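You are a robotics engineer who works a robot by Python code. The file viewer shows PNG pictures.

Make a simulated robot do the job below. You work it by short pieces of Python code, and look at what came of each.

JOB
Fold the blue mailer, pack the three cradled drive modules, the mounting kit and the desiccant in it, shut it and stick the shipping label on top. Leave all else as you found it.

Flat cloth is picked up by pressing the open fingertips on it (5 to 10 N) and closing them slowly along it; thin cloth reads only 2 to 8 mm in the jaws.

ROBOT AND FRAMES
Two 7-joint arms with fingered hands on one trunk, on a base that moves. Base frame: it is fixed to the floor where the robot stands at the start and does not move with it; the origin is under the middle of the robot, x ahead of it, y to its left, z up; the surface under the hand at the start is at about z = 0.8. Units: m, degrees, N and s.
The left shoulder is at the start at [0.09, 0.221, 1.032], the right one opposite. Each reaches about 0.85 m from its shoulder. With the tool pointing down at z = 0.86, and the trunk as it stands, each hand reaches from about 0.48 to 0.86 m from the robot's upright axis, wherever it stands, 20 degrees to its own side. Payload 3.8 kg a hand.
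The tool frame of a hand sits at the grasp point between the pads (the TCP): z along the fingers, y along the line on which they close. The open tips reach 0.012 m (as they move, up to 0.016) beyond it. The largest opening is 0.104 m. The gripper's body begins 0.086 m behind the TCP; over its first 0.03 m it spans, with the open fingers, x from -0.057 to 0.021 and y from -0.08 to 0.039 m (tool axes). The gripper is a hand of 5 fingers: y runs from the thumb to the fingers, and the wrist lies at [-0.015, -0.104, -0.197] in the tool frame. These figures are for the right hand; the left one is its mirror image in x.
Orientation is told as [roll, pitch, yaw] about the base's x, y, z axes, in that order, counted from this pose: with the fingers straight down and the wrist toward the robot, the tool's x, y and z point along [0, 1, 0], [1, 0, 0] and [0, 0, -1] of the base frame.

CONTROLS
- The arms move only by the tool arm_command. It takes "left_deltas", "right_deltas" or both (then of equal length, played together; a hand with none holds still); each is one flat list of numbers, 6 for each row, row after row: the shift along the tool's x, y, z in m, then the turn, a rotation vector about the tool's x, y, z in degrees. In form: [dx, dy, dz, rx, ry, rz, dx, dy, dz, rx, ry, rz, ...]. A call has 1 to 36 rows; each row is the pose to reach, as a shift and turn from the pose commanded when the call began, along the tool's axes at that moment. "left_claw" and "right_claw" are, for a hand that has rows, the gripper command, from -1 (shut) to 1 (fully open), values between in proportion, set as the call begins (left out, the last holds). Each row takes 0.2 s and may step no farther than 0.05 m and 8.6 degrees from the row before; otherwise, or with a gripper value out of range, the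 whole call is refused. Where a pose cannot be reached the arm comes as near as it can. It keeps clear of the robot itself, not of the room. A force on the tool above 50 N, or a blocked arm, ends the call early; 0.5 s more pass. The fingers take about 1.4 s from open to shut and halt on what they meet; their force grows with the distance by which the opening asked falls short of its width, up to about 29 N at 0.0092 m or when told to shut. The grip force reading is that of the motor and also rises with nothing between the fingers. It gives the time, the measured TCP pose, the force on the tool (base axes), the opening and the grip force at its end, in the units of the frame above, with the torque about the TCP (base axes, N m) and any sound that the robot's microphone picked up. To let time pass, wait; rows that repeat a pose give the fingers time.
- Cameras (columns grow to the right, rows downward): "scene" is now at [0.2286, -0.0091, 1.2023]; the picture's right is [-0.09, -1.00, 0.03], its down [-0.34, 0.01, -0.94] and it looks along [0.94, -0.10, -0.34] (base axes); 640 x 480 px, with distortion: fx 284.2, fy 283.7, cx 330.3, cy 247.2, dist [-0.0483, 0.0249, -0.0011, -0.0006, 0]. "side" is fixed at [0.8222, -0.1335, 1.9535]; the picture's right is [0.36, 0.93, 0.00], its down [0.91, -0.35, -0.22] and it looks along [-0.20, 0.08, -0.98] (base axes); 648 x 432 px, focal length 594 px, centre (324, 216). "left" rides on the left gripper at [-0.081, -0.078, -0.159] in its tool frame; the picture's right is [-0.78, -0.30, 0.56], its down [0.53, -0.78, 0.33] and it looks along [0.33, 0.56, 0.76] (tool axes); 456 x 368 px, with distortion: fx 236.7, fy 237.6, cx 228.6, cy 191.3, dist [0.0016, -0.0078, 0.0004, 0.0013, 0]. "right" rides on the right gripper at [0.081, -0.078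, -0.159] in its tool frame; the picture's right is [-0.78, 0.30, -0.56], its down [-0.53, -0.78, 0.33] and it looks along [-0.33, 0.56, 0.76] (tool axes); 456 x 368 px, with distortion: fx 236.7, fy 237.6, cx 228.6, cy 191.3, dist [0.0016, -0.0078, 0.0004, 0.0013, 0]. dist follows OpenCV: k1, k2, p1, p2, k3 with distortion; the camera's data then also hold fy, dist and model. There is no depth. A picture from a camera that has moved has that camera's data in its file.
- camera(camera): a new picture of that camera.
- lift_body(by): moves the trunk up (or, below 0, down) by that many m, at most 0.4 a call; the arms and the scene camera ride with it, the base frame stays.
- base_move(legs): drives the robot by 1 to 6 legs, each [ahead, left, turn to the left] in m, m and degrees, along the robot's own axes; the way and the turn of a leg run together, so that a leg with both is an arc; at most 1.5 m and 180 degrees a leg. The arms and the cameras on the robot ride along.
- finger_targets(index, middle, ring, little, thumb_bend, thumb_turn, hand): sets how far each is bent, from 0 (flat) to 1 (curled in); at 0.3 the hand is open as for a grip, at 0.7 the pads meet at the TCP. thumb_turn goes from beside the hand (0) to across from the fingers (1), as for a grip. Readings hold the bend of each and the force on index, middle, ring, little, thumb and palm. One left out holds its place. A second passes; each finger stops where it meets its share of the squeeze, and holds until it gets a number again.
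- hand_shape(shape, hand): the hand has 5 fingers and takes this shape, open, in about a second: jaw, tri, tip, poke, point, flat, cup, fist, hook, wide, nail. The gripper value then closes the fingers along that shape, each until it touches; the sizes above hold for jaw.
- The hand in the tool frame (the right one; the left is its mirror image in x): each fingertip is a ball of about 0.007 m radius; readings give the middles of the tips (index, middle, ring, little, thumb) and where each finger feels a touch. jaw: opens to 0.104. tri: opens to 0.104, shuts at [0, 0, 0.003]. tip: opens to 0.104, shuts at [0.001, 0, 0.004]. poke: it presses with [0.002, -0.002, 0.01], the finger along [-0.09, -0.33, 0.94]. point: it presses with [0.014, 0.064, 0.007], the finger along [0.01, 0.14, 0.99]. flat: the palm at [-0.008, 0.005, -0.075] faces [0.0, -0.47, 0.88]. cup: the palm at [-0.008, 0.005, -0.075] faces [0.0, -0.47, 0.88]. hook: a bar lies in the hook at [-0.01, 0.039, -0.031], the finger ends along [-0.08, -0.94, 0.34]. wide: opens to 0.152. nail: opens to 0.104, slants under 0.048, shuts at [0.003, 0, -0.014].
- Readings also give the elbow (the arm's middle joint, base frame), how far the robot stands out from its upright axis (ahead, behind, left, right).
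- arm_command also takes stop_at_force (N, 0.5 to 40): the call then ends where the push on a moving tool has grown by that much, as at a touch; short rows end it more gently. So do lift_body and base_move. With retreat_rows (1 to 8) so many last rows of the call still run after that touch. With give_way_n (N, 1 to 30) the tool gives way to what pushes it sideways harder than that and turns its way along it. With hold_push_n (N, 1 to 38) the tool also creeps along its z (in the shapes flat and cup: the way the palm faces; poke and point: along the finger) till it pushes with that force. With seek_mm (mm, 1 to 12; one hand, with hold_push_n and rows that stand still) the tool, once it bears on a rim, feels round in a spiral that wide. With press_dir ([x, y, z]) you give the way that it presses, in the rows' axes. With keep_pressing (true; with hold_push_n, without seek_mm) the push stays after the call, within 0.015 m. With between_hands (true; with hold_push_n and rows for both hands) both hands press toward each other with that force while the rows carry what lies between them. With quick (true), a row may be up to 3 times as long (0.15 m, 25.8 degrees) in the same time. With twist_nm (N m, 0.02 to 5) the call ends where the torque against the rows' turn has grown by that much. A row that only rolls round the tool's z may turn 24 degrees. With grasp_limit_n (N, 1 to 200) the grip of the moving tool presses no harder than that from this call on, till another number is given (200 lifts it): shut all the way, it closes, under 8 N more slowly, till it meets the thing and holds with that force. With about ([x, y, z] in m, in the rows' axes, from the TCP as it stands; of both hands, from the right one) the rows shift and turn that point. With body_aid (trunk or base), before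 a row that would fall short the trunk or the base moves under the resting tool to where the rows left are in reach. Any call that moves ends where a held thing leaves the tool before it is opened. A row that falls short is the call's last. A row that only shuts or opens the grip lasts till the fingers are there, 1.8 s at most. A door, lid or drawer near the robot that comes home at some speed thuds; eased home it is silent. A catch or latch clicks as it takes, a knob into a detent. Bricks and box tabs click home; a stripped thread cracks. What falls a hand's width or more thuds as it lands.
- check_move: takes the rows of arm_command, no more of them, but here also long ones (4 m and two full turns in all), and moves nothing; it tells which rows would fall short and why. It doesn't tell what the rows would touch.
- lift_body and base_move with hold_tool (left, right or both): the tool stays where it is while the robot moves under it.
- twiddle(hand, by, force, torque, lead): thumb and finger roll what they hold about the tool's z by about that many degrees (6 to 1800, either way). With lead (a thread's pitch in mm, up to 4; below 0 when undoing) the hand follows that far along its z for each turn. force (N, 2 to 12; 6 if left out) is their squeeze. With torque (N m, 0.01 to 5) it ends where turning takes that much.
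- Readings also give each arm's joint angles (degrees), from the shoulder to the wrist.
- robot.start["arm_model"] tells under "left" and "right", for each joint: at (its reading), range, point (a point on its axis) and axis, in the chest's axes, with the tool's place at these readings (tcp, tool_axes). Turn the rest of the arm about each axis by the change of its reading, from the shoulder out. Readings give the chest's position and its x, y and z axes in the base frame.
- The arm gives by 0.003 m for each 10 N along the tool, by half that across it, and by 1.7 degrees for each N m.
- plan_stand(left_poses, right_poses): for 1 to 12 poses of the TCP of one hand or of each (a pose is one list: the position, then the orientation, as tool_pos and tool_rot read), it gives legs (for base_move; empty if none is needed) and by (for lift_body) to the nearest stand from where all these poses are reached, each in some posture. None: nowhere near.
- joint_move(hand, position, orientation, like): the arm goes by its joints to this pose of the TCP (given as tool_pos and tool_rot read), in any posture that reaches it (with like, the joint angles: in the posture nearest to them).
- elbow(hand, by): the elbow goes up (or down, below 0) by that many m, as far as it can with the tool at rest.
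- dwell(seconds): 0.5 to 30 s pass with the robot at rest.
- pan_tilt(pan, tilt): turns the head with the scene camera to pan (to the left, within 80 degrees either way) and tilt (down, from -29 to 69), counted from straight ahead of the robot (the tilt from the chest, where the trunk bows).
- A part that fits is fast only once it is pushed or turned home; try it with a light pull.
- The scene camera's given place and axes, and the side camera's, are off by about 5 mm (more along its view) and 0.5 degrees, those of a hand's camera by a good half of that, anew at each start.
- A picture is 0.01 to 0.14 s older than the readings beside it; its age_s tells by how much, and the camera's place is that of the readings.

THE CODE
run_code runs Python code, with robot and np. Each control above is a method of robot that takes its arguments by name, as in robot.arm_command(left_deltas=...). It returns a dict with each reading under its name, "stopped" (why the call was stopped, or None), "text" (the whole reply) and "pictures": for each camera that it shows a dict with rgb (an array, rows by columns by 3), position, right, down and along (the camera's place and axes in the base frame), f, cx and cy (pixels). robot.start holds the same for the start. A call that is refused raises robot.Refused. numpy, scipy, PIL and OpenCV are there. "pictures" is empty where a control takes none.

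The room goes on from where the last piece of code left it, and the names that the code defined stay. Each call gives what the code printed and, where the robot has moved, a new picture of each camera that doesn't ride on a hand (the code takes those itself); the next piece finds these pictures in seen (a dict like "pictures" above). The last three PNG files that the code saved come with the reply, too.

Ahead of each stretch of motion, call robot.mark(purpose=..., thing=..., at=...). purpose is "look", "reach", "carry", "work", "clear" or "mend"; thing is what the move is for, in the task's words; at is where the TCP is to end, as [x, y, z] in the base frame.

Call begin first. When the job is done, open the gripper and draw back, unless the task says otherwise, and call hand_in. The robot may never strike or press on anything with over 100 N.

Request:
begin()

```text
The code runs in /workdir/runs/start0.
clock: 0.0
left_tool_pos: [0.5532, 0.1537, 0.9899]
left_tool_rot: [0.0, -0.1, 0.0]
left_contact_force: [-0.1, -0.4, 0.7]
left_ft_torque: [0.0, 0.0, 0.01]
left_opening: 0.1037
left_grip_force: 0.1
left_shape: jaw
left_bend: [0.3, 0.3, 0.3, 0.3, 0.3, 0.97]
left_finger forces: [0.1, 0.0, 0.0, 0.0, 0.0, 0.1]
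left_fingertips: [[-0.006, 0.0579, 0.0034], [0.0113, 0.0596, 0.0043], [0.0283, 0.0599, -0.0003], [0.0433, 0.0572, -0.0183], [0.0, -0.0591, 0.0022]]
left_joint angles: [81.8, 32.3, -32.3, 112.6, 46.1, -115.1, 43.5]
left_elbow: [0.3337, 0.3626, 0.9478]
right_tool_pos: [0.4029, -0.2886, 0.9986]
right_tool_rot: [0.0, -0.1, 0.0]
right_contact_force: [0.6, 0.1, -0.4]
right_ft_torque: [0.0, -0.02, -0.03]
right_opening: 0.1037
right_grip_force: 0.0
right_shape: jaw
right_bend: [0.3, 0.3, 0.3, 0.3, 0.3, 0.97]
right_finger forces: [0.0, 0.0, 0.0, 0.0, 0.1, 0.1]
right_fingertips: [[0.0065, 0.0576, 0.0027], [-0.0114, 0.0593, 0.0043], [-0.0283, 0.0591, -0.0005], [-0.0435, 0.0568, -0.0189], [0.0007, -0.0589, 0.0021]]
right_joint angles: [57.6, 118.1, -10.9, 138.5, 105.4, -65.5, 41.4]
right_elbow: [0.0255, -0.482, 1.151]
trunk travel left (down, up): [-0.125, 0.331]
robot x, y, heading: [0.0022, -0.0046, 0.1]
stands out: [0.63, 0.316, 0.44, 0.561]
chest position: [0.0532, -0.0002, 1.044]
chest axes: [[0.9593, 0.0, -0.2825], [0.0, 1.0, 0.0], [0.2825, 0.0, 0.9593]]
head pan, tilt: [-5.5, 3.3]
at 0 s; pictures: scene, side
```

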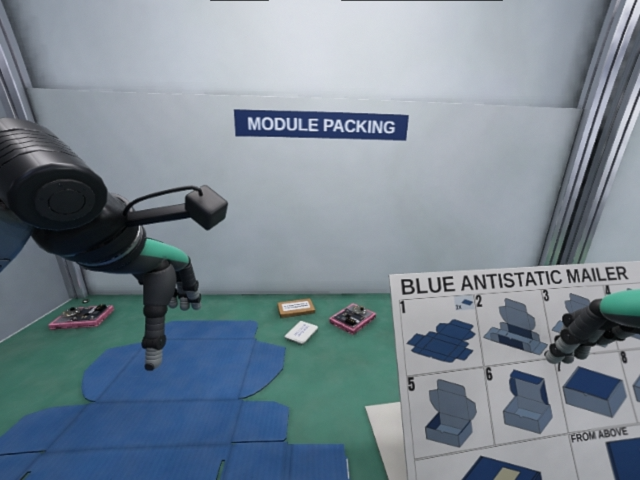

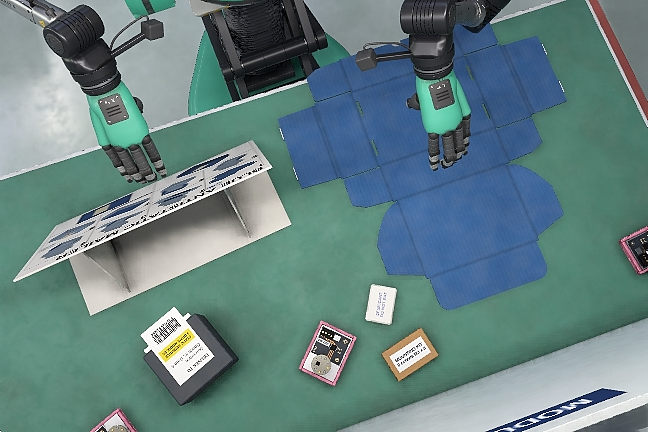

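```python
from PIL import Image
import cv2, json
print(robot.start.keys())
print(robot.start['text'] if 'text' in robot.start else '')
for k,v in robot.start['pictures'].items():
    print(k,{a:b for a,b in v.items() if a!='rgb'})
def save(img,name,s=1,box=None):
    im=Image.fromarray(np.asarray(img).astype(np.uint8))
    if box: im=im.crop(box)
    if s!=1: im=im.resize((int(im.width*s),int(im.height*s)),Image.LANCZOS)
    im.save(name)
P=robot.start['pictures']
save(P['side']['rgb'],'side0.png',2.5)
save(P['scene']['rgb'],'scene0.png',4,(380,250,640,480))
print(robot.start['arm_model'])
```

```text
dict_keys(['stopped', 'text', 'clock', 'left_tool_pos', 'left_tool_rot', 'left_contact_force', 'left_ft_torque', 'left_opening', 'left_grip_force', 'left_shape', 'left_bend', 'left_finger forces', 'left_fingertips', 'left_joint angles', 'left_elbow', 'right_tool_pos', 'right_tool_rot', 'right_contact_force', 'right_ft_torque', 'right_opening', 'right_grip_force', 'right_shape', 'right_bend', 'right_finger forces', 'right_fingertips', 'right_joint angles', 'right_elbow', 'trunk travel left (down, up)', 'robot x, y, heading', 'stands out', 'chest position', 'chest axes', 'head pan, tilt', 'pictures', 'arm_model'])
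clock: 0.0
left_tool_pos: [0.5532, 0.1537, 0.9899]
left_tool_rot: [0.0, -0.1, 0.0]
left_contact_force: [-0.1, -0.4, 0.7]
left_ft_torque: [0.0, 0.0, 0.01]
left_opening: 0.1037
left_grip_force: 0.1
left_shape: jaw
left_bend: [0.3, 0.3, 0.3, 0.3, 0.3, 0.97]
left_finger forces: [0.1, 0.0, 0.0, 0.0, 0.0, 0.1]
left_fingertips: [[-0.006, 0.0579, 0.0034], [0.0113, 0.0596, 0.0043], [0.0283, 0.0599, -0.0003], [0.0433, 0.0572, -0.0183], [0.0, -0.0591, 0.0022]]
left_joint angles: [81.8, 32.3, -32.3, 112.6, 46.1, -115.1, 43.5]
left_elbow: [0.3337, 0.3626, 0.9478]
right_tool_pos: [0.4029, -0.2886, 0.9986]
right_tool_rot: [0.0, -0.1, 0.0]
right_contact_force: [0.6, 0.1, -0.4]
right_ft_torque: [0.0, -0.02, -0.03]
right_opening: 0.1037
right_grip_force: 0.0
right_shape: jaw
right_bend: [0.3, 0.3, 0.3, 0.3, 0.3, 0.97]
right_finger forces: [0.0, 0.0, 0.0, 0.0, 0.1, 0.1]
right_fingertips: [[0.0065, 0.0576, 0.0027], [-0.0114, 0.0593, 0.0043], [-0.0283, 0.0591, -0.0005], [-0.0435, 0.0568, -0.0189], [0.0007, -0.0589, 0.0021]]
right_joint angles: [57.6, 118.1, -10.9, 138.5, 105.4, -65.5, 41.4]
right_elbow: [0.0255, -0.482, 1.151]
trunk travel left (down, up): [-0.125, 0.331]
robot x, y, heading: [0.0022, -0.0046, 0.1]
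stands out: [0.63, 0.316, 0.44, 0.561]
chest position: [0.0532, -0.0002, 1.044]
chest axes: [[0.9593, 0.0, -0.2825], [0.0, 1.0, 0.0], [0.2825, 0.0, 0.9593]]
head pan, tilt: [-5.5, 3.3]
scene {'position': array([ 0.2286, -0.0091,  1.2023]), 'right': array([-0.0921, -0.9954,  0.0271]), 'down': array([-0.3365,  0.0055, -0.9417]), 'along': array([ 0.9372, -0.0959, -0.3354]), 'f': 284.2, 'cx': 330.3, 'cy': 247.2, 'fy': 283.7, 'dist': array([-0.0483,  0.0249, -0.0011, -0.0006,  0.    ]), 'model': 'radial', 'age_s': 0.076}
right {'position': array([ 0.3255, -0.2068,  1.1582]), 'right': array([ 0.2967, -0.7767,  0.5556]), 'down': array([-0.7773, -0.5344, -0.332 ]), 'along': array([ 0.5548, -0.3333, -0.7623]), 'f': 236.7, 'cx': 228.6, 'cy': 191.3, 'fy': 237.6, 'dist': array([ 0.0016, -0.0078,  0.0004,  0.0013,  0.    ]), 'model': 'radial', 'age_s': 0.101}
left {'position': array([0.4758, 0.0754, 1.1481]), 'right': array([-0.2963, -0.7757, -0.5572]), 'down': array([-0.777 ,  0.535 , -0.3318]), 'along': array([ 0.5554,  0.3346, -0.7613]), 'f': 236.7, 'cx': 228.6, 'cy': 191.3, 'fy': 237.6, 'dist': array([ 0.0016, -0.0078,  0.0004,  0.0013,  0.    ]), 'model': 'radial', 'age_s': 0.074}
side {'position': array([ 0.8222, -0.1335,  1.9535]), 'right': array([0.3573, 0.934 , 0.    ]), 'down': array([ 0.9121, -0.3489, -0.2152]), 'along': array([-0.201 ,  0.0769, -0.9766]), 'f': 593.5, 'cx': 324.0, 'cy': 216.0, 'age_s': 0.098}
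{'left': {'at': [81.83, 32.34, -32.34, 112.59, 46.08, -115.13, 43.47], 'range': [[-66.0, 170.0], [-23.0, 147.0], [-147.0, 147.0], [2.0, 144.0], [-164.0, 164.0], [-115.0, 115.0], [-172.0, 172.0]], 'point': [[0.0397, 0.1521, 0.0002], [0.0397, 0.2211, 0.0002], [0.1129, 0.268, -0.0103], [0.2958, 0.364, -0.0113], [0.3286, 0.3081, 0.0764], [0.3399, 0.1692, 0.2505], [0.3841, 0.1692, 0.2177]], 'axis': [[0.0, -1.0, 0.0], [0.1419, 0.0, 0.9899], [-0.8363, -0.535, 0.1199], [0.3715, -0.7138, -0.5937], [-0.051, 0.6228, -0.7807], [-0.4101, -0.7258, -0.5523], [-0.8028, -0.0001, 0.5963]], 'slides': [False, False, False, False, False, False, False], 'tcp': [0.4958, 0.1542, 0.0908], 'tool_axes': [[-0.0002, 1.0, -0.0001], [0.9593, 0.0002, 0.2823], [0.2823, 0.0, -0.9593]]}, 'right': {'at': [57.6, 118.1, -10.89, 138.49, 105.35, -65.53, 41.37], 'range': [[-66.0, 170.0], [-23.0, 147.0], [-147.0, 147.0], [2.0, 144.0], [-164.0, 164.0], [-115.0, 115.0], [-172.0, 172.0]], 'point': [[0.0397, -0.152, 0.0002], [0.0397, -0.2211, 0.0002], [0.0048, -0.2983, 0.0223], [-0.0568, -0.4813, 0.0958], [0.0278, -0.4374, 0.1487], [0.1928, -0.3032, 0.216], [0.237, -0.3032, 0.1832]], 'axis': [[0.0, -1.0, 0.0], [-0.5356, 0.0, -0.8445], [-0.3977, -0.8821, 0.2523], [-0.6303, 0.4625, 0.6235], [0.7397, 0.6016, 0.3015], [0.3941, -0.7505, 0.5306], [0.8029, 0.0002, -0.5961]], 'slides': [False, False, False, False, False, False, False], 'tcp': [0.3487, -0.2882, 0.0563], 'tool_axes': [[-0.0002, 1.0, 0.0001], [0.9593, 0.0001, 0.2825], [0.2825, 0.0002, -0.9593]]}}
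at 0 s; pictures: side0.png, scene0.png
```

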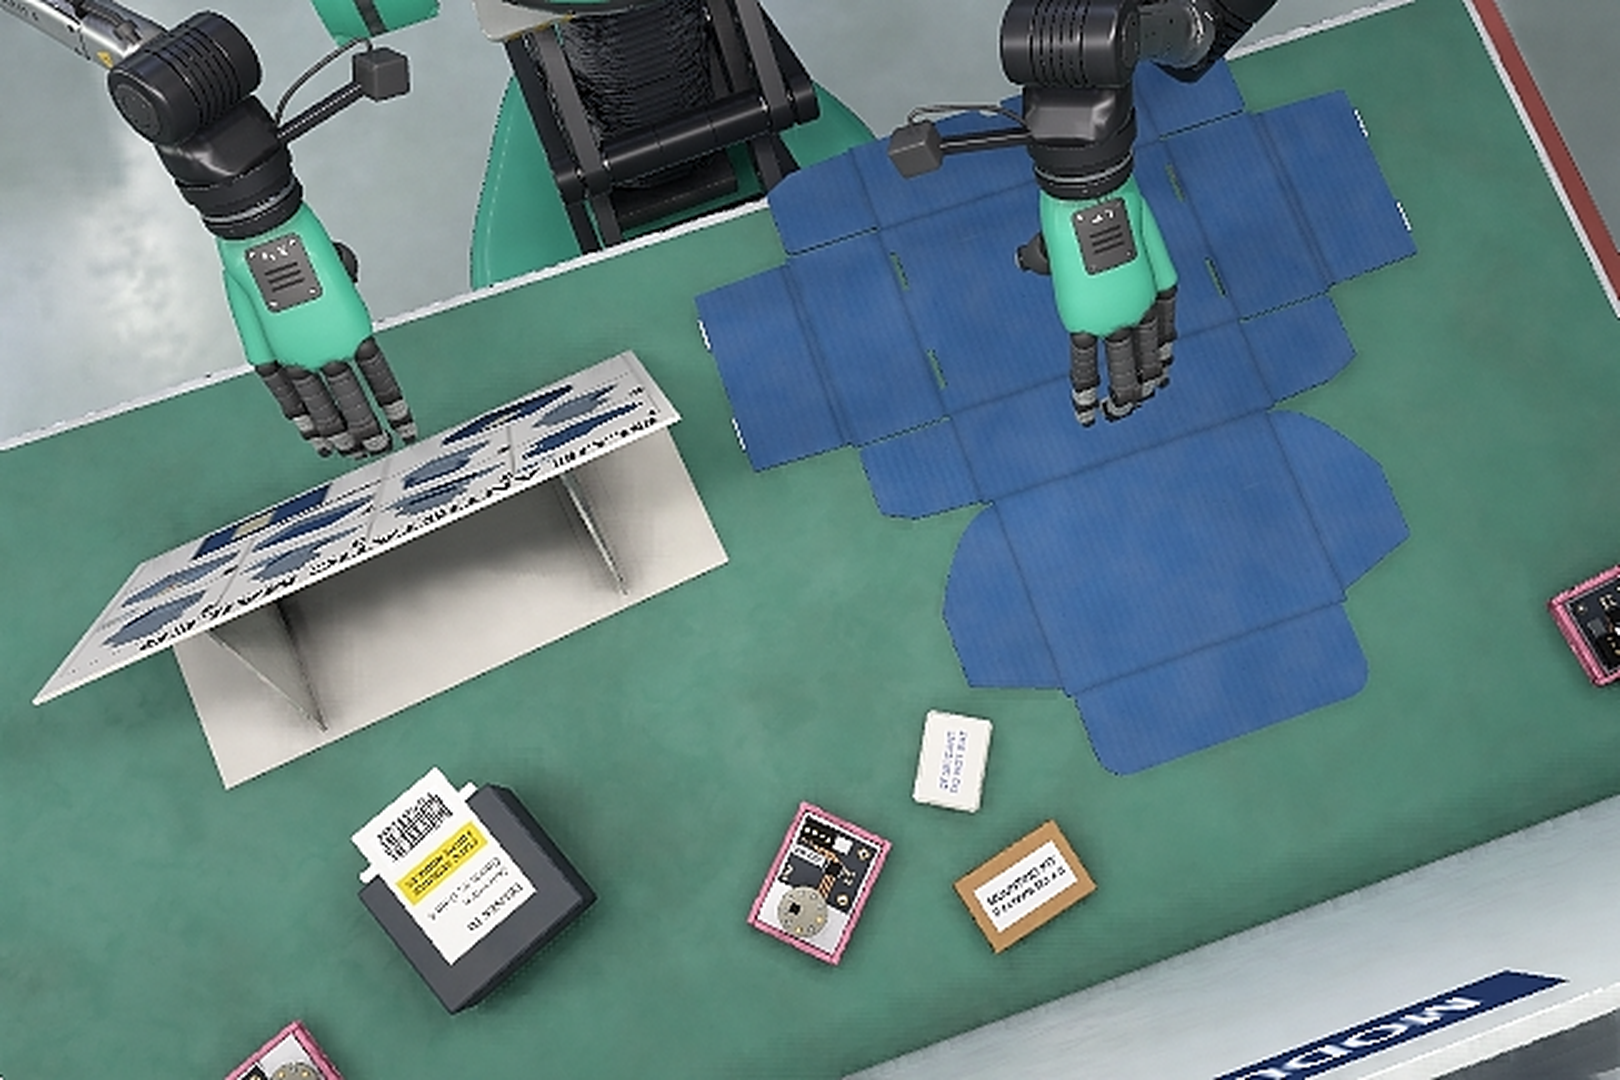

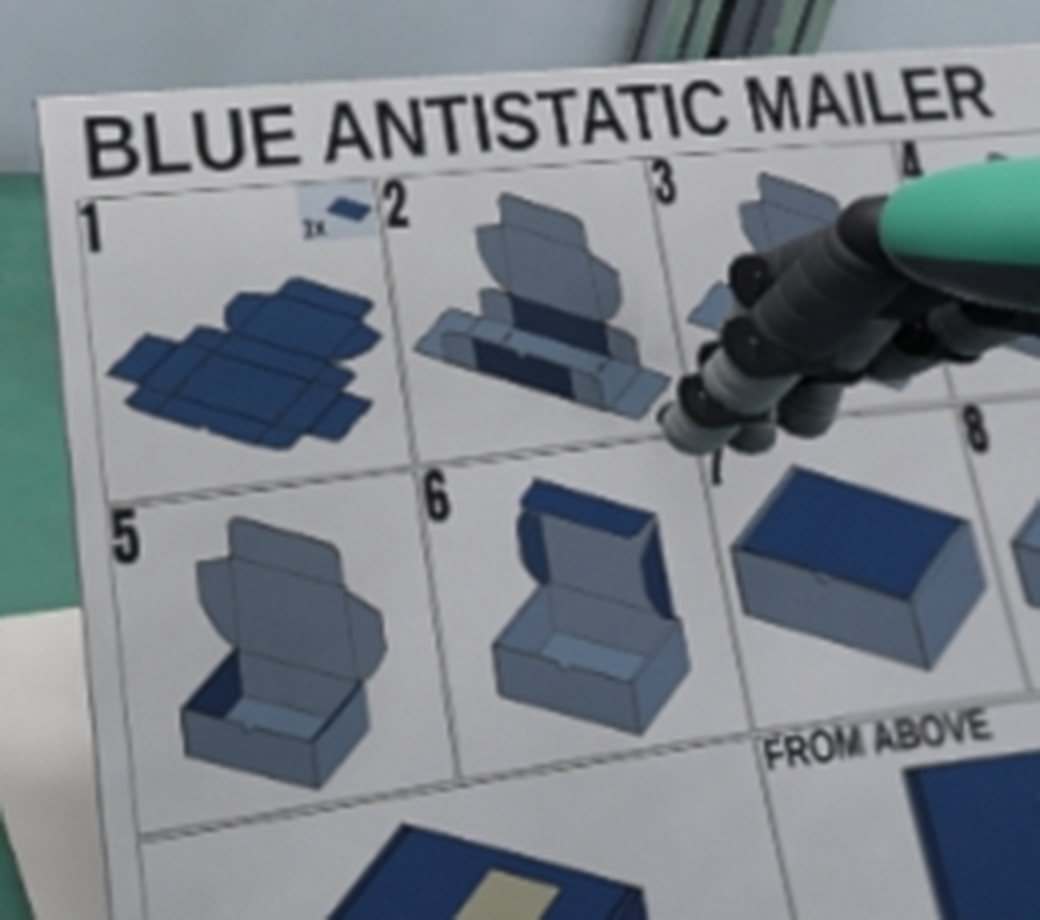

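```python
save(P['right']['rgb'],'r0.png',2.5)
save(P['left']['rgb'],'l0.png',2.5)
robot.mark(purpose="look",thing="instruction board for the blue mailer",at=[0.4029,-0.2886,0.9986])
r=robot.pan_tilt(pan=-42,tilt=25)
print(r['text'])
c=robot.camera(camera='scene')
pic=c['pictures']['scene']; board_pic=pic
save(pic['rgb'],'s1.png',2.5)
```

```text
clock: 1.4
left_tool_pos: [0.5531, 0.1537, 0.9899]
left_tool_rot: [0.0, -0.1, 0.0]
left_contact_force: [0.1, -0.4, 0.3]
left_ft_torque: [0.0, -0.02, -0.02]
left_opening: 0.1037
left_grip_force: 0.0
left_shape: jaw
left_bend: [0.3, 0.3, 0.3, 0.3, 0.3, 0.97]
left_finger forces: [0.0, 0.1, 0.0, 0.1, 0.1, 0.0]
left_fingertips: [[-0.006, 0.0579, 0.0034], [0.0113, 0.0596, 0.0043], [0.0283, 0.0599, -0.0003], [0.0433, 0.0572, -0.0183], [0.0, -0.0591, 0.0022]]
left_joint angles: [81.8, 32.3, -32.3, 112.6, 46.1, -115.1, 43.5]
left_elbow: [0.3337, 0.3626, 0.9478]
right_tool_pos: [0.4029, -0.2886, 0.9986]
right_tool_rot: [0.0, -0.1, 0.0]
right_contact_force: [-0.5, -0.1, 0.7]
right_ft_torque: [-0.01, 0.01, 0.01]
right_opening: 0.1037
right_grip_force: 0.1
right_shape: jaw
right_bend: [0.3, 0.3, 0.3, 0.3, 0.3, 0.97]
right_finger forces: [0.1, 0.0, 0.0, 0.0, 0.0, 0.0]
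right_fingertips: [[0.0065, 0.0576, 0.0027], [-0.0114, 0.0593, 0.0043], [-0.0283, 0.0591, -0.0005], [-0.0435, 0.0568, -0.0189], [0.0007, -0.0589, 0.0021]]
right_joint angles: [57.6, 118.1, -10.9, 138.5, 105.3, -65.5, 41.4]
right_elbow: [0.0255, -0.482, 1.151]
trunk travel left (down, up): [-0.125, 0.331]
robot x, y, heading: [0.0022, -0.0046, 0.1]
stands out: [0.63, 0.316, 0.44, 0.561]
chest position: [0.0532, -0.0002, 1.044]
chest axes: [[0.9593, 0.0, -0.2825], [0.0, 1.0, 0.0], [0.2825, 0.0, 0.9593]]
head pan, tilt: [-42.0, 25.0]
at 1 s; pictures: scene, side, r0.png, l0.png, s1.png
```

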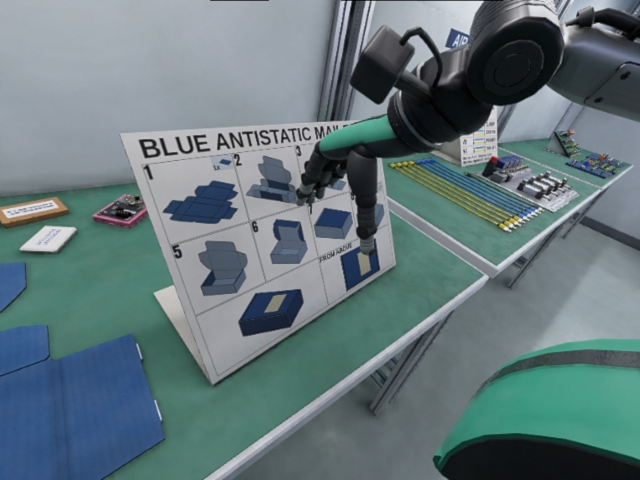

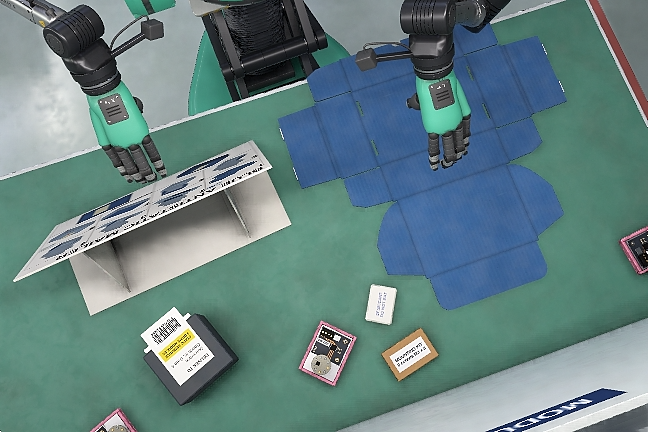

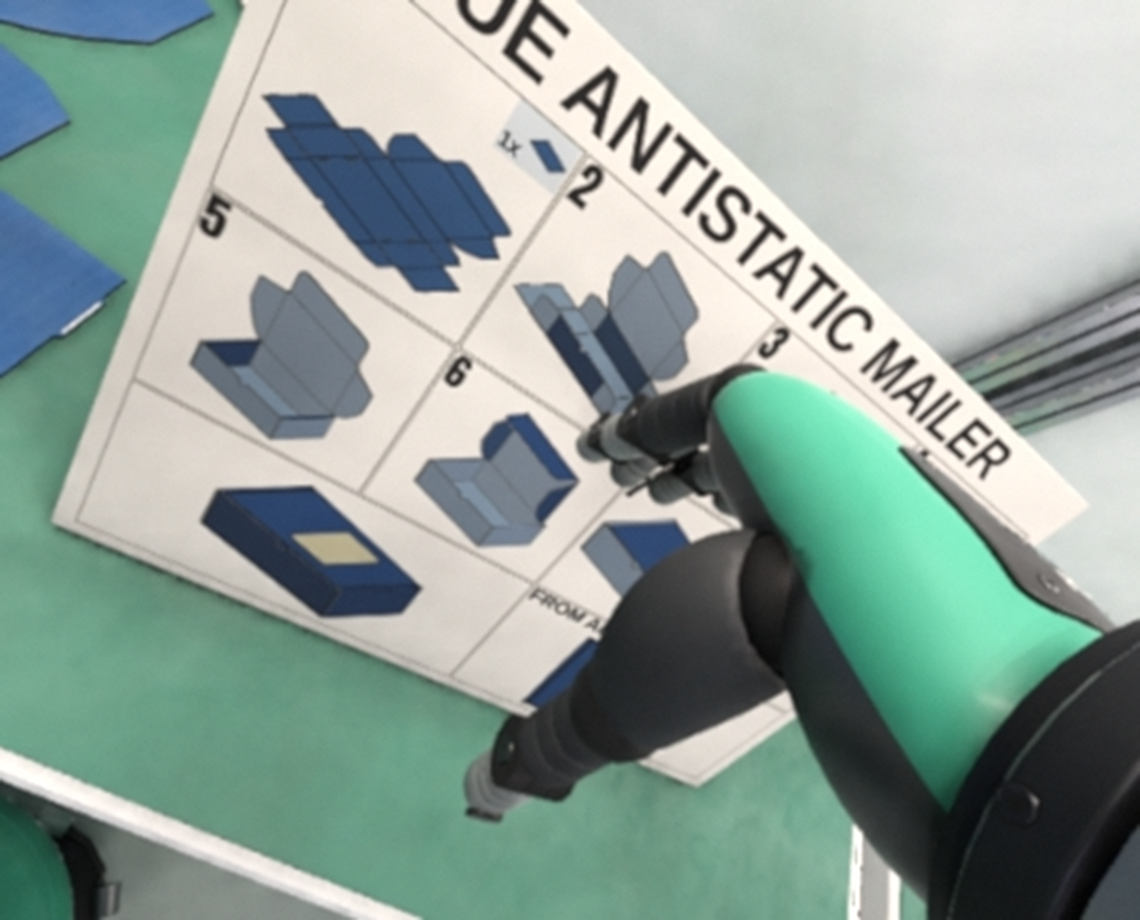

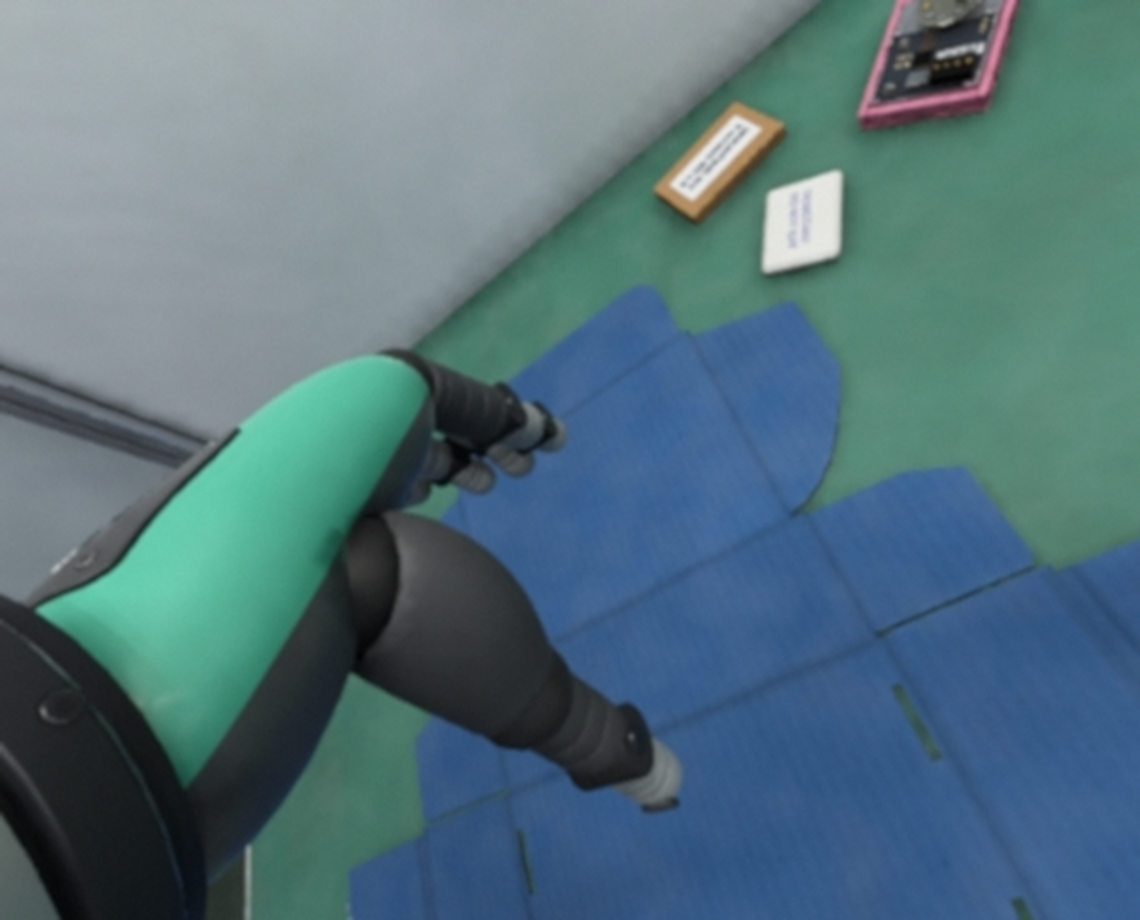

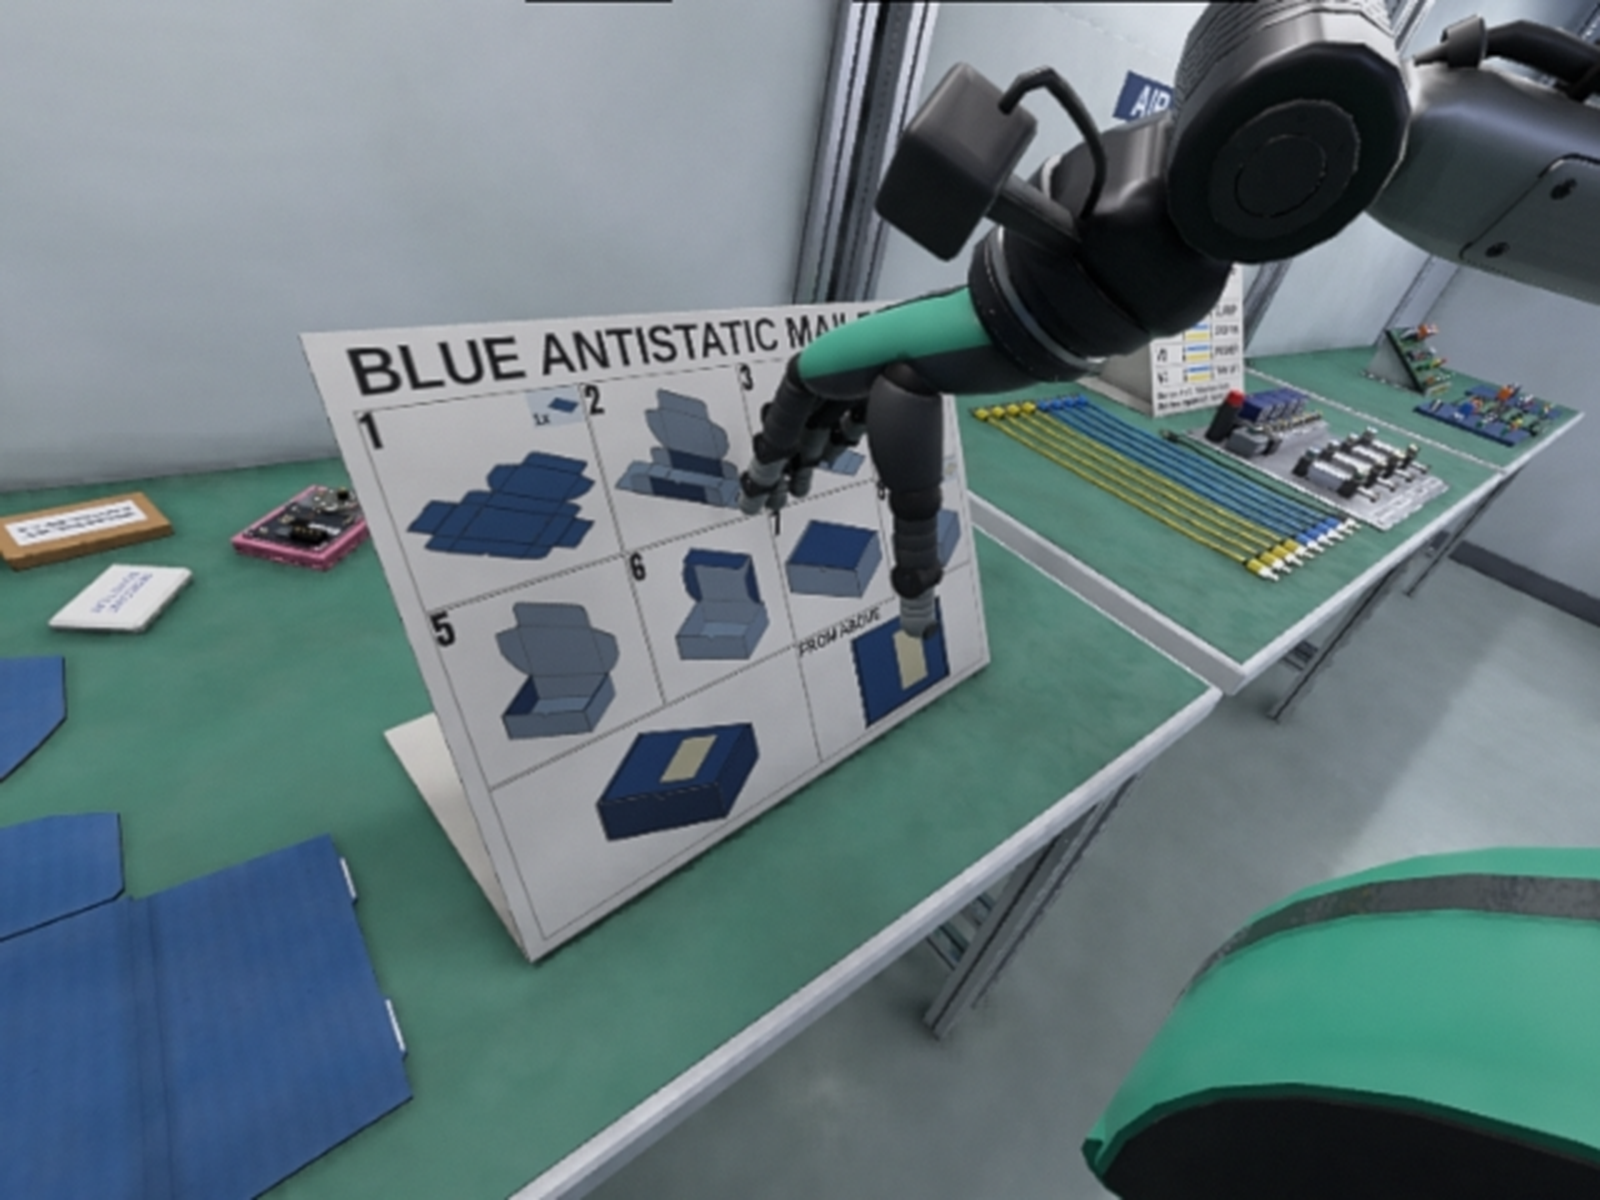

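```python
save(board_pic['rgb'],'b1.png',5,(130,120,410,390))
robot.mark(purpose="look",thing="blue mailer blank",at=[0.5532,0.1537,0.9899])
r=robot.pan_tilt(pan=30,tilt=35)
c=robot.camera(camera='scene')
pic=c['pictures']['scene']; blank_pic=pic
print({a:b for a,b in pic.items() if a!='rgb'})
save(pic['rgb'],'s1.png',2.5)
```

```text
{'position': array([0.1989, 0.0453, 1.1561]), 'right': array([ 0.4782, -0.8669, -0.1409]), 'down': array([-0.7082, -0.2857, -0.6456]), 'along': array([ 0.5195,  0.4085, -0.7505]), 'f': 284.2, 'cx': 330.3, 'cy': 247.2, 'fy': 283.7, 'dist': array([-0.0483,  0.0249, -0.0011, -0.0006,  0.    ]), 'model': 'radial', 'age_s': 0.095}
at 3 s; pictures: scene, side, b1.png, s1.png
```

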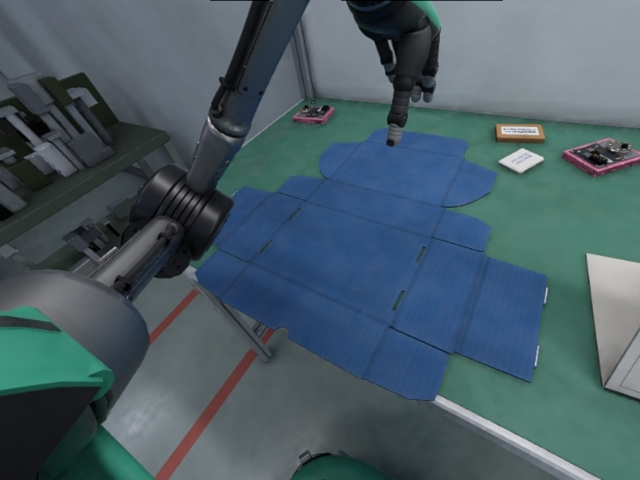

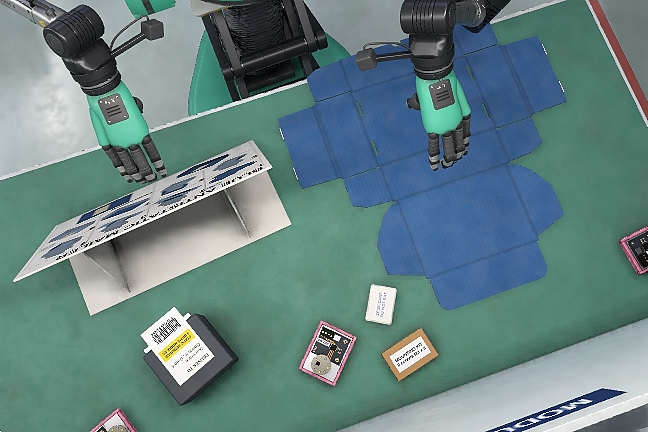

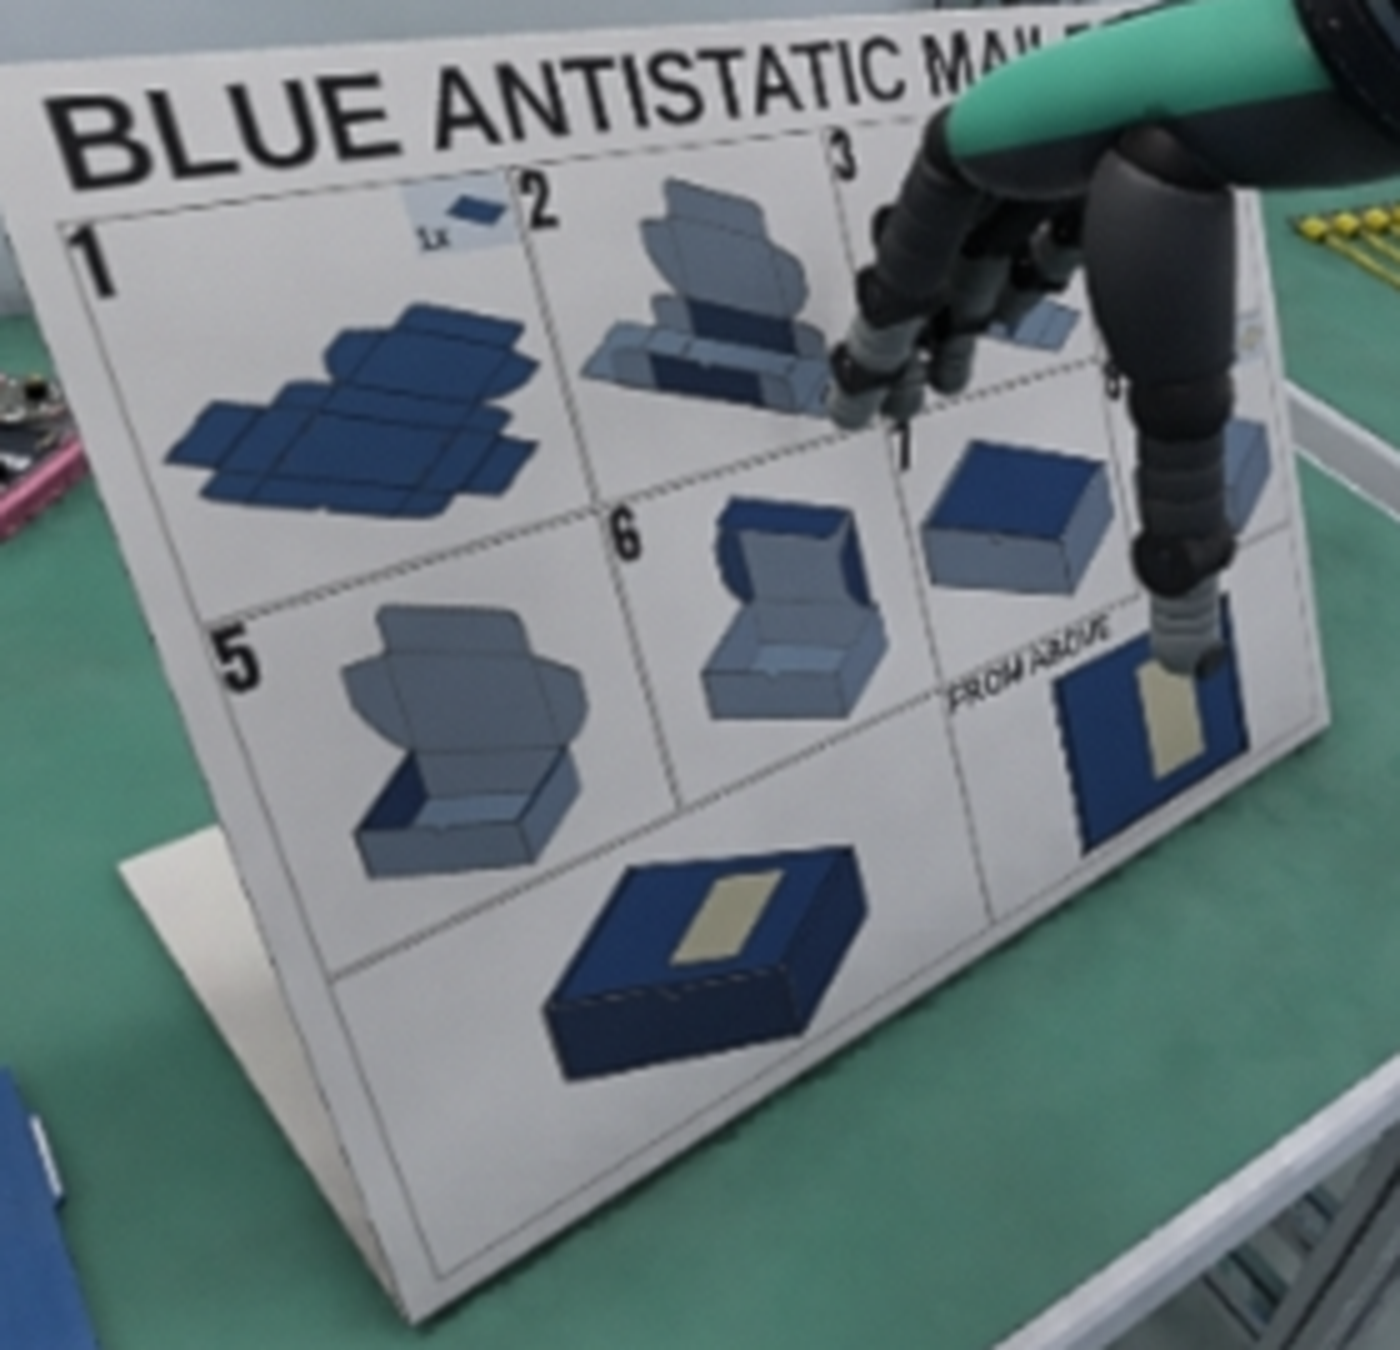

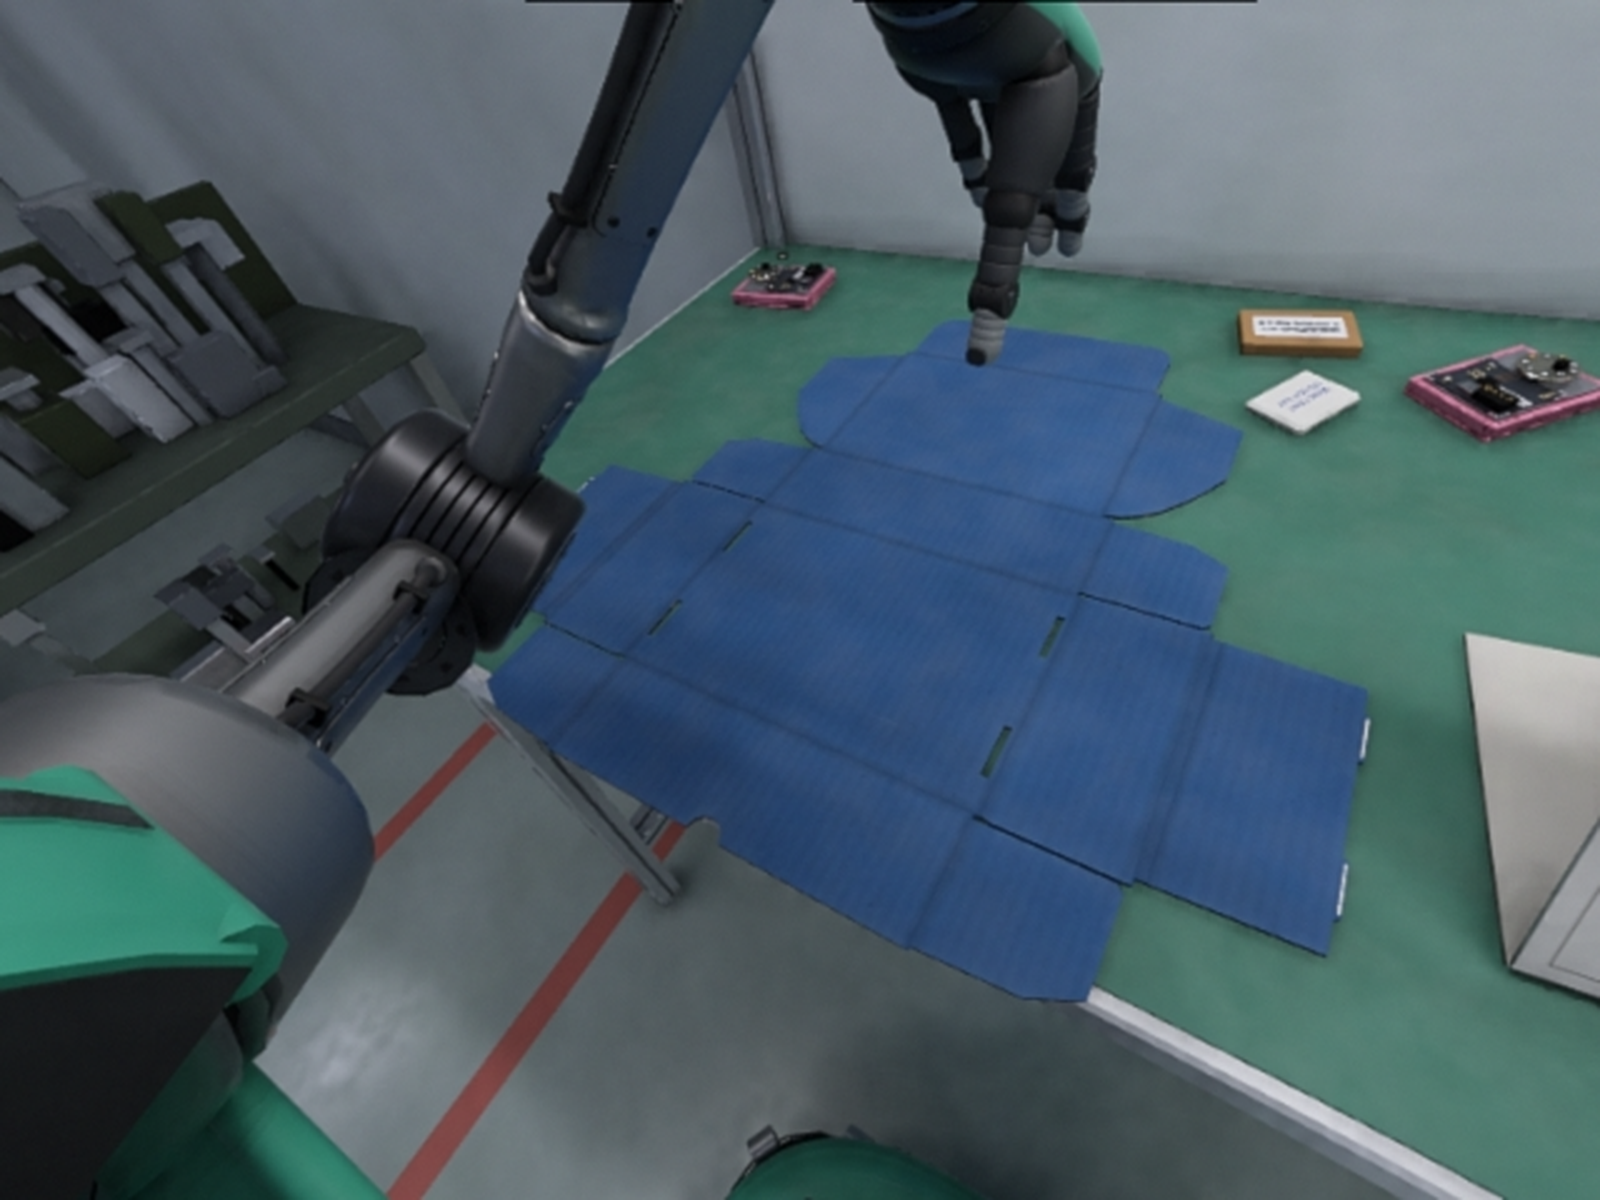

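```python
from scipy.spatial.transform import Rotation as Rot
from PIL import ImageDraw
def Kd(p):
    K=np.array([[p['f'],0,p['cx']],[0,p.get('fy',p['f']),p['cy']],[0,0,1.]])
    return K,np.array(p.get('dist',np.zeros(5)),float)
def Rc(p): return np.array([p['right'],p['down'],p['along']],float)
def proj(p,X):
    X=np.atleast_2d(np.array(X,float)); c=(X-p['position'])@Rc(p).T
    K,d=Kd(p); x=c[:,0]/c[:,2]; y=c[:,1]/c[:,2]; r2=x*x+y*y
    f=1+d[0]*r2+d[1]*r2*r2+d[4]*r2**3
    xd=x*f+2*d[2]*x*y+d[3]*(r2+2*x*x); yd=y*f+d[2]*(r2+2*y*y)+2*d[3]*x*y
    uv=np.stack([K[0,0]*xd+K[0,2],K[1,1]*yd+K[1,2]],1)
    uv[c[:,2]<=0.01]=-1e4
    return uv
def ray(p,uv):
    K,d=Kd(p)
    n=cv2.undistortPointsIter(np.array(uv,float).reshape(-1,1,2),K,d,None,None,(3,50,1e-9)).reshape(-1,2)
    v=np.c_[n,np.ones(len(n))]@Rc(p)
    return v/np.linalg.norm(v,axis=1,keepdims=True)
def onz(p,uv,z):
    v=ray(p,uv); t=(z-p['position'][2])/v[:,2]
    return p['position']+v*t[:,None]
def tri(obs):
    A=np.zeros((3,3));b=np.zeros(3)
    for p,uv in obs:
        v=ray(p,uv)[0];M=np.eye(3)-np.outer(v,v);A+=M;b+=M@p['position']
    X=np.linalg.solve(A,b)
    return X,[float(np.linalg.norm(np.cross(X-p['position'],ray(p,uv)[0]))) for p,uv in obs]
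def ortho(p,z,x0,x1,y0,y1,res=0.0005,grid=0.05,name=None):
    # picture: up=+x, left=+y
    xs=np.arange(x1,x0,-res); ys=np.arange(y1,y0,-res)
    X,Y=np.meshgrid(xs,ys,indexing='ij')
    uv=proj(p,np.c_[X.ravel(),Y.ravel(),np.full(X.size,z)]).astype(np.float32)
    im=cv2.remap(np.asarray(p['rgb']).astype(np.uint8),uv[:,0].reshape(X.shape),uv[:,1].reshape(X.shape),cv2.INTER_CUBIC)
    I=Image.fromarray(im);D=ImageDraw.Draw(I)
    if grid:
        for gx in np.arange(np.ceil(x0/grid)*grid,x1,grid):
            D.text((2,(x1-gx)/res-5),'%.2f'%gx,fill=(255,255,0))
            for gy in np.arange(np.ceil(y0/grid)*grid,y1,grid):
                u,v=(y1-gy)/res,(x1-gx)/res
                D.line([u-4,v,u+4,v],fill=(255,255,0));D.line([u,v-4,u,v+4],fill=(255,255,0))
        for gy in np.arange(np.ceil(y0/grid)*grid,y1,grid):
            D.text(((y1-gy)/res-10,2),'%.2f'%gy,fill=(255,255,0))
    if name: I.save(name)
    return I
np.set_printoptions(precision=4,suppress=True,linewidth=150)
side0=P['side']
def px(u,v,s=2.5): return [(u+0.5)/s-0.5,(v+0.5)/s-0.5]
for a,b in [((1367,689),(755,471)),((1327,955),(696,298)),((1243,433),(970,686)),((1080,593),(947,417)),((977,817),(877,229))]:
    print(tri([(blank_pic,px(*a)),(side0,px(*b))]))
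ortho(side0,0.8,0.2,0.9,-0.15,0.55,name='o1.png');ortho(blank_pic,0.8,0.2,0.9,-0.15,0.55,name='o2.png')
```

```text
(array([ 0.5145, -0.066 ,  0.8001]), [0.0021127126889398085, 0.0021127126889397816])
(array([ 0.3583, -0.0606,  0.801 ]), [0.0029332331988347732, 0.0029332331988347025])
(array([0.7369, 0.03  , 0.7973]), [0.002233728496755427, 0.002233728496755424])
(array([0.5281, 0.096 , 0.7994]), [0.0013394441102617149, 0.00133944411026168])
(array([0.3556, 0.1012, 0.7998]), [0.0029126987702257057, 0.002912698770225707])
at 3 s; pictures: o1.png, o2.png
```

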